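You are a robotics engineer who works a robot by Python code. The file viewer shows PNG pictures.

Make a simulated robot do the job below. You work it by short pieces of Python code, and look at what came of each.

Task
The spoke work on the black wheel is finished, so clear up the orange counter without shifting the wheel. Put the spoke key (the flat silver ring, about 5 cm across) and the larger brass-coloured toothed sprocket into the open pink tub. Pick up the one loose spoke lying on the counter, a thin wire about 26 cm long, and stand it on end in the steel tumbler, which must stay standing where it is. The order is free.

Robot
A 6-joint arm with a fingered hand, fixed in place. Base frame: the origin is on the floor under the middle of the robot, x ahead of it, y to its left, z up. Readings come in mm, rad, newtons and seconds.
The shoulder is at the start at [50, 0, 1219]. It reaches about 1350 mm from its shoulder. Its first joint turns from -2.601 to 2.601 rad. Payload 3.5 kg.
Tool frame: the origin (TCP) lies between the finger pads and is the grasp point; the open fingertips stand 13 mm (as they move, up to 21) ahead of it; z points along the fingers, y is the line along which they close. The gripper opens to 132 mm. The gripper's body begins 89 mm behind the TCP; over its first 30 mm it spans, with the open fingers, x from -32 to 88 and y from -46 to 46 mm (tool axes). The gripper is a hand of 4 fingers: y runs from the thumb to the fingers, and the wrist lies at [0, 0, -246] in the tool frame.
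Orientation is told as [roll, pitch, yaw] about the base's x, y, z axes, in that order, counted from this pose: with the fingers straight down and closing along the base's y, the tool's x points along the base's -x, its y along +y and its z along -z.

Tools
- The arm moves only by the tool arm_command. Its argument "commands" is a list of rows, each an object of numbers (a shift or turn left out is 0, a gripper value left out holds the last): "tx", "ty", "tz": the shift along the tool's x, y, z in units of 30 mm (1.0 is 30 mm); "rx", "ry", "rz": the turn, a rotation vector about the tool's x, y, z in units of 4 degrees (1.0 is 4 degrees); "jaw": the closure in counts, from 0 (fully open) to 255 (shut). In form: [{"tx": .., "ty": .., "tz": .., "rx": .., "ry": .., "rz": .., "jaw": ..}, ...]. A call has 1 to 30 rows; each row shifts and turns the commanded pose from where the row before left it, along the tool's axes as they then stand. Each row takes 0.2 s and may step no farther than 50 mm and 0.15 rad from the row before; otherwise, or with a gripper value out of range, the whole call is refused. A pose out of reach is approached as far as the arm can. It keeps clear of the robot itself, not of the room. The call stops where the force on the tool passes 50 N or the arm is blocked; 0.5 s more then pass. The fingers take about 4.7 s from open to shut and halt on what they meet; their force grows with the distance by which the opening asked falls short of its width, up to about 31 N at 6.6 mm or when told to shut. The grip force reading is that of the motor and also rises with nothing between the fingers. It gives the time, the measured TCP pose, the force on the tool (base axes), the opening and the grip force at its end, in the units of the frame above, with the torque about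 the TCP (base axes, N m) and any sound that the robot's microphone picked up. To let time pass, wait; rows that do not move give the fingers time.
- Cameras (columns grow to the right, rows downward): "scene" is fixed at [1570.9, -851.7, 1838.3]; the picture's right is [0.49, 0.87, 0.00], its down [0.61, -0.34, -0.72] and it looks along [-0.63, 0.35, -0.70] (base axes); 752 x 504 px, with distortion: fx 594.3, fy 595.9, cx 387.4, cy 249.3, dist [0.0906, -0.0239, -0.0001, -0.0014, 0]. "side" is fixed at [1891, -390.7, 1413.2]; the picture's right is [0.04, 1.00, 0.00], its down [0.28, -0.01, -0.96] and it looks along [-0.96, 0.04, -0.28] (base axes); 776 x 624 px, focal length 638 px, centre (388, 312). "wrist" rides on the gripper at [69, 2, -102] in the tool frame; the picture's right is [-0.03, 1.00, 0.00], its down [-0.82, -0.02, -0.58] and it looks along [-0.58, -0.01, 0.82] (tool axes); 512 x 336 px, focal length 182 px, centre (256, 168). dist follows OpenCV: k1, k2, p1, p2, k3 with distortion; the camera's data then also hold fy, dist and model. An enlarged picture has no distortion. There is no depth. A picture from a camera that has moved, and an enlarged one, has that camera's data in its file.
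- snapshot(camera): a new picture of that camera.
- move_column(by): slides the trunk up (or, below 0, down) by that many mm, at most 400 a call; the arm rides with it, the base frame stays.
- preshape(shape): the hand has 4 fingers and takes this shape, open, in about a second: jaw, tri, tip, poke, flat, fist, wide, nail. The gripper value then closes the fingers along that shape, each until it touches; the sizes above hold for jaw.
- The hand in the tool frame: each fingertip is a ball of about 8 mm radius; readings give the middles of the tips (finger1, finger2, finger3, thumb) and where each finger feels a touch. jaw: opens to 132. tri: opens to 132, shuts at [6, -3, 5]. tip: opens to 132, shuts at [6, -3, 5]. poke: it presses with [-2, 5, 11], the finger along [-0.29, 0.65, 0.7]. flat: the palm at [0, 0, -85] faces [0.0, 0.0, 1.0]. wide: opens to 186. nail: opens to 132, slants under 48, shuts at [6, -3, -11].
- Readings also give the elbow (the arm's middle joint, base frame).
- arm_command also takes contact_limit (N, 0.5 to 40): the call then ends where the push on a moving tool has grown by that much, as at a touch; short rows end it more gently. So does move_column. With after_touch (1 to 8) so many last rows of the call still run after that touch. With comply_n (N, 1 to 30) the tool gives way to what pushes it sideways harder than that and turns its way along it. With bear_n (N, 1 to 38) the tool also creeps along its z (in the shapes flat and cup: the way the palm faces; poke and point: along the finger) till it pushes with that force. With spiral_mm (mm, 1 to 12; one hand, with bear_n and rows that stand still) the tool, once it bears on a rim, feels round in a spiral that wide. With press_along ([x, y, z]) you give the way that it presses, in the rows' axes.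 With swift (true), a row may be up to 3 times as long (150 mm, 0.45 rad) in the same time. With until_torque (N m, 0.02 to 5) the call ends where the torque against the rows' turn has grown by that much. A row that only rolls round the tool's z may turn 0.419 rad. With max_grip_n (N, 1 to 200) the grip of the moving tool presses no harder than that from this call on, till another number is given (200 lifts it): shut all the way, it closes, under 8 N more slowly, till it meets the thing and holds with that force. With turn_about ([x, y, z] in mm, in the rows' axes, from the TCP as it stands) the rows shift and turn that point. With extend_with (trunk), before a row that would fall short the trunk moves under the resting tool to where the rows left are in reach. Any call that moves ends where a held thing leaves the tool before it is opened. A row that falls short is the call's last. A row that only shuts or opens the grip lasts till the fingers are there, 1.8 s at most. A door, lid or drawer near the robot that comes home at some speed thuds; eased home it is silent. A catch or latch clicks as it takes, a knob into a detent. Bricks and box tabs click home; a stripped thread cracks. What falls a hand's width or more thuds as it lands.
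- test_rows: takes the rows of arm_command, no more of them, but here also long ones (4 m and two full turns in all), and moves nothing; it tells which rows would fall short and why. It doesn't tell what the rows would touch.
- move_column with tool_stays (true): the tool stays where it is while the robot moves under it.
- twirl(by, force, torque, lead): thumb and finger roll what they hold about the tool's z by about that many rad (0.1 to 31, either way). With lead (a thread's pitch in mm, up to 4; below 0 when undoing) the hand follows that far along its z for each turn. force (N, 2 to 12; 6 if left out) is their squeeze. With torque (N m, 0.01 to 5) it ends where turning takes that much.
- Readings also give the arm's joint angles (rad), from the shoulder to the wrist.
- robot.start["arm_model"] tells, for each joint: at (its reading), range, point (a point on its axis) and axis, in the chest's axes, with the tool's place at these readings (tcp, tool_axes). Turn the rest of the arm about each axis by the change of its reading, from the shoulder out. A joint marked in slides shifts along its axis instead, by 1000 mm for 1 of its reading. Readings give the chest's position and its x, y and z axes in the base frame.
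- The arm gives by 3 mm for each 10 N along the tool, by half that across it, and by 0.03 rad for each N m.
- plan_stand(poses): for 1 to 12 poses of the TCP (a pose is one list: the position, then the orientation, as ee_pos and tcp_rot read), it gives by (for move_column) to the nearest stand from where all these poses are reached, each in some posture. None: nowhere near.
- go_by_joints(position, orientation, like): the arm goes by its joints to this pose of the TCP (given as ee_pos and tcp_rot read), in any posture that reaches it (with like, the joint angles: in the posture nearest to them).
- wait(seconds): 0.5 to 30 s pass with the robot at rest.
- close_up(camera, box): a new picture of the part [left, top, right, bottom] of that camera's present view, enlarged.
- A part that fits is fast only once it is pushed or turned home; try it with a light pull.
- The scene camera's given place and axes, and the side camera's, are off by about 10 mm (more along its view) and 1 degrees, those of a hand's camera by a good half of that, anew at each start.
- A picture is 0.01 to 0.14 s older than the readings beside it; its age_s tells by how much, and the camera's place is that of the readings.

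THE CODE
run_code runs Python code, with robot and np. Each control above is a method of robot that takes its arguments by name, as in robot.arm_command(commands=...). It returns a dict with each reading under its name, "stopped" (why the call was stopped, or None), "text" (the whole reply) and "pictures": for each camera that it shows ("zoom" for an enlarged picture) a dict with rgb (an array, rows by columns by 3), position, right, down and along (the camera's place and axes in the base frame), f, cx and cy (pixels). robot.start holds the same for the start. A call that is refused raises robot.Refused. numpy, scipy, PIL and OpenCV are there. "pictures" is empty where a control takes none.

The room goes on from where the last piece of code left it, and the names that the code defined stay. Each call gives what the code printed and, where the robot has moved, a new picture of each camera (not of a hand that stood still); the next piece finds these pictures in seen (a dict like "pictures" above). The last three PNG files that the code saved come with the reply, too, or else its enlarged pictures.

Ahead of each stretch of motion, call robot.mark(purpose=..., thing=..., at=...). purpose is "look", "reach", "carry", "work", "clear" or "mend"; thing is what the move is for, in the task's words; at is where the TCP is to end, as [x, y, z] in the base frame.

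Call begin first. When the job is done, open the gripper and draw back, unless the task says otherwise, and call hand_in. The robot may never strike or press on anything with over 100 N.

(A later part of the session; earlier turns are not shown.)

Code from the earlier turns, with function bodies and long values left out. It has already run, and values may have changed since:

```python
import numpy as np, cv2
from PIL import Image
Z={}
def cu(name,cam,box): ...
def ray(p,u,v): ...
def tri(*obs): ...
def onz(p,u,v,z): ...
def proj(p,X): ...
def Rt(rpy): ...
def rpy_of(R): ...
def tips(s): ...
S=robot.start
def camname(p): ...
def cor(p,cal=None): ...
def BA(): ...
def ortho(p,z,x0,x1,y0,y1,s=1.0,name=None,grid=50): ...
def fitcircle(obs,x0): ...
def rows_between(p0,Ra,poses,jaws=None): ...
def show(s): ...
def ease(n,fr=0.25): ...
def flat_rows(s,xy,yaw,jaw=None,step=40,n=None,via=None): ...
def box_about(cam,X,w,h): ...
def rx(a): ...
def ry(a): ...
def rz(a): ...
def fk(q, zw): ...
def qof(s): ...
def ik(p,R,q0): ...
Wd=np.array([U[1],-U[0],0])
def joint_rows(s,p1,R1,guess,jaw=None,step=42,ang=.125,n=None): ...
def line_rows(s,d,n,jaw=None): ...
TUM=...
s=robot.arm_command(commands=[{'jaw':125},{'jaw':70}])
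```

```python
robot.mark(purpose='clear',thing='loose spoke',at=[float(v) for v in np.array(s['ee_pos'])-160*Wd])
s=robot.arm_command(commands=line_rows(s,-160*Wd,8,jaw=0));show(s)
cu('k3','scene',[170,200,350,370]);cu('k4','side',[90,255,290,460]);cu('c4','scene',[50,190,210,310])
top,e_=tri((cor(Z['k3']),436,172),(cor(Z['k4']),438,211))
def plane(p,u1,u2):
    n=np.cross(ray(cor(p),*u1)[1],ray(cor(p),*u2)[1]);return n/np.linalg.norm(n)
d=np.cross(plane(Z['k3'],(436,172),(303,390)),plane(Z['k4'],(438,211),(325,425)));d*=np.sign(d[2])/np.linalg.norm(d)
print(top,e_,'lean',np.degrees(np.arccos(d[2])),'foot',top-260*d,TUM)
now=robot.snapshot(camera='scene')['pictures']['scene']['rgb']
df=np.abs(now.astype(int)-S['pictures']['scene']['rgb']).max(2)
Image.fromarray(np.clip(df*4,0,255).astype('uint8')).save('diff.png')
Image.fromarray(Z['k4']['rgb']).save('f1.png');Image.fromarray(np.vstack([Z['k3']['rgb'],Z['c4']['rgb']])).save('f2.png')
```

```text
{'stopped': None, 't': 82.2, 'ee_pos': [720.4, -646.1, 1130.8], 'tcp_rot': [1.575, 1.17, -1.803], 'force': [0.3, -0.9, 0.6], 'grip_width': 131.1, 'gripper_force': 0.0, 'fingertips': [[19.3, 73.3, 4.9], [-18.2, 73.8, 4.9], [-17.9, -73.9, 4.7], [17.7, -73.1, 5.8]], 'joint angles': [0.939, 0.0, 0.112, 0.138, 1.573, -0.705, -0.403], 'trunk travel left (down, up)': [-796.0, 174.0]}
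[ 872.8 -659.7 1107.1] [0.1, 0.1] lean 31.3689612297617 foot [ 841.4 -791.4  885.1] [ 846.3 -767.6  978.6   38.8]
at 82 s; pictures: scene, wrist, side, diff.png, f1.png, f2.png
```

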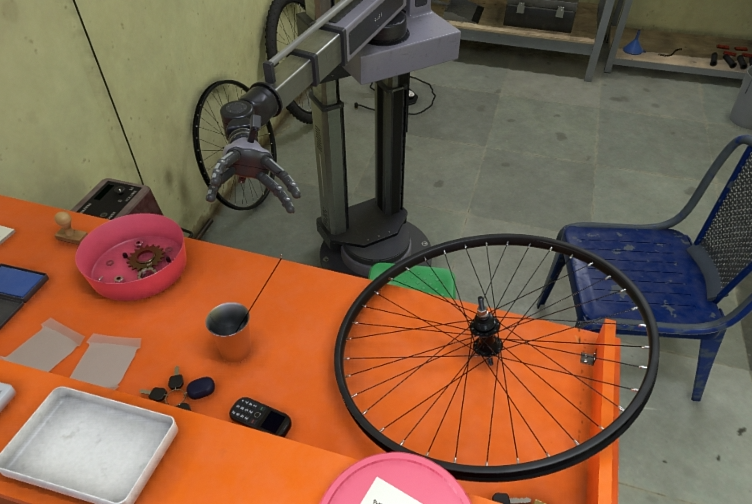

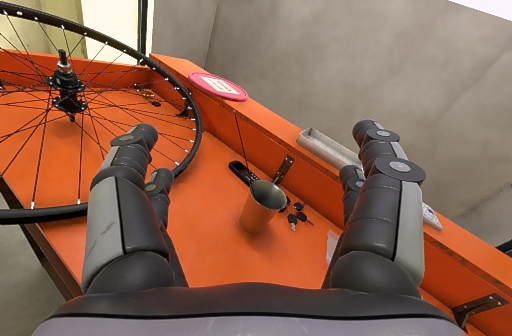

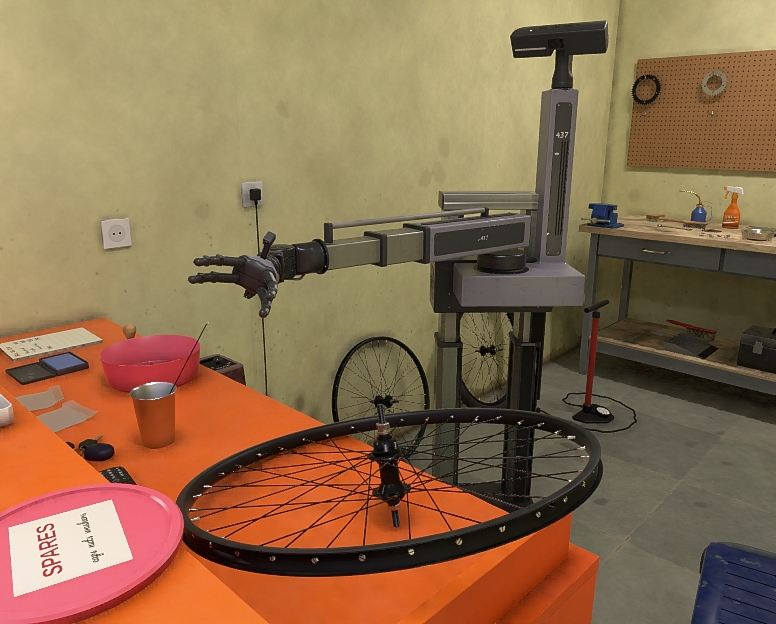

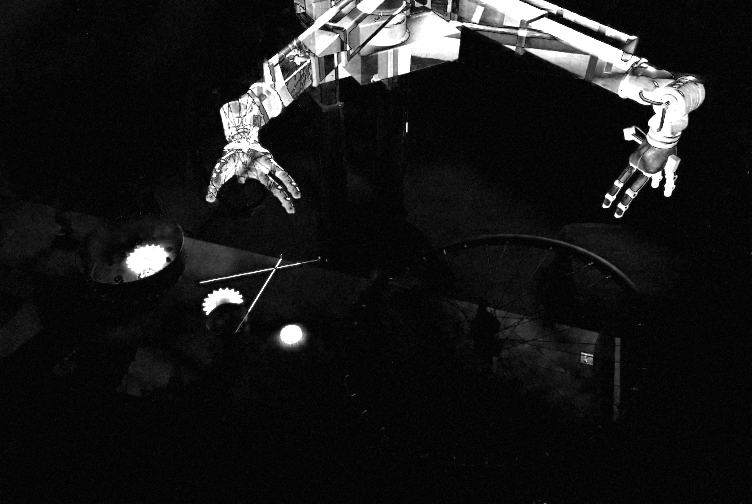

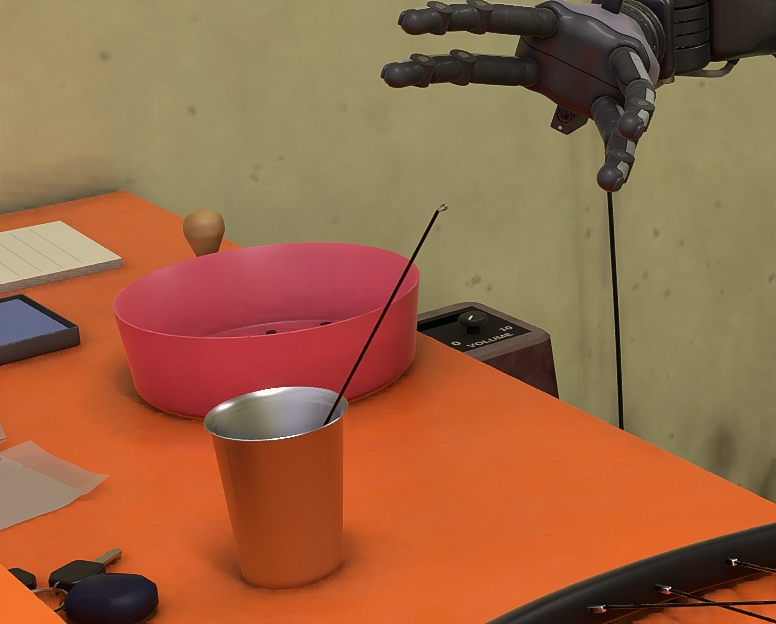

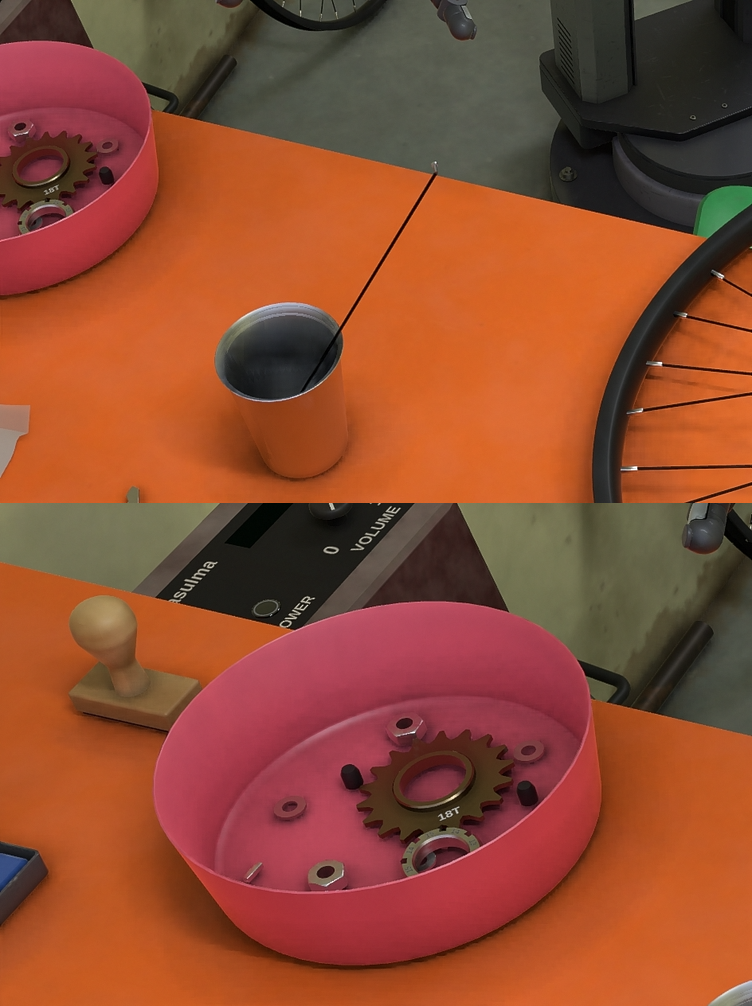

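Request:
hand_in()

```text
Handed in.
```

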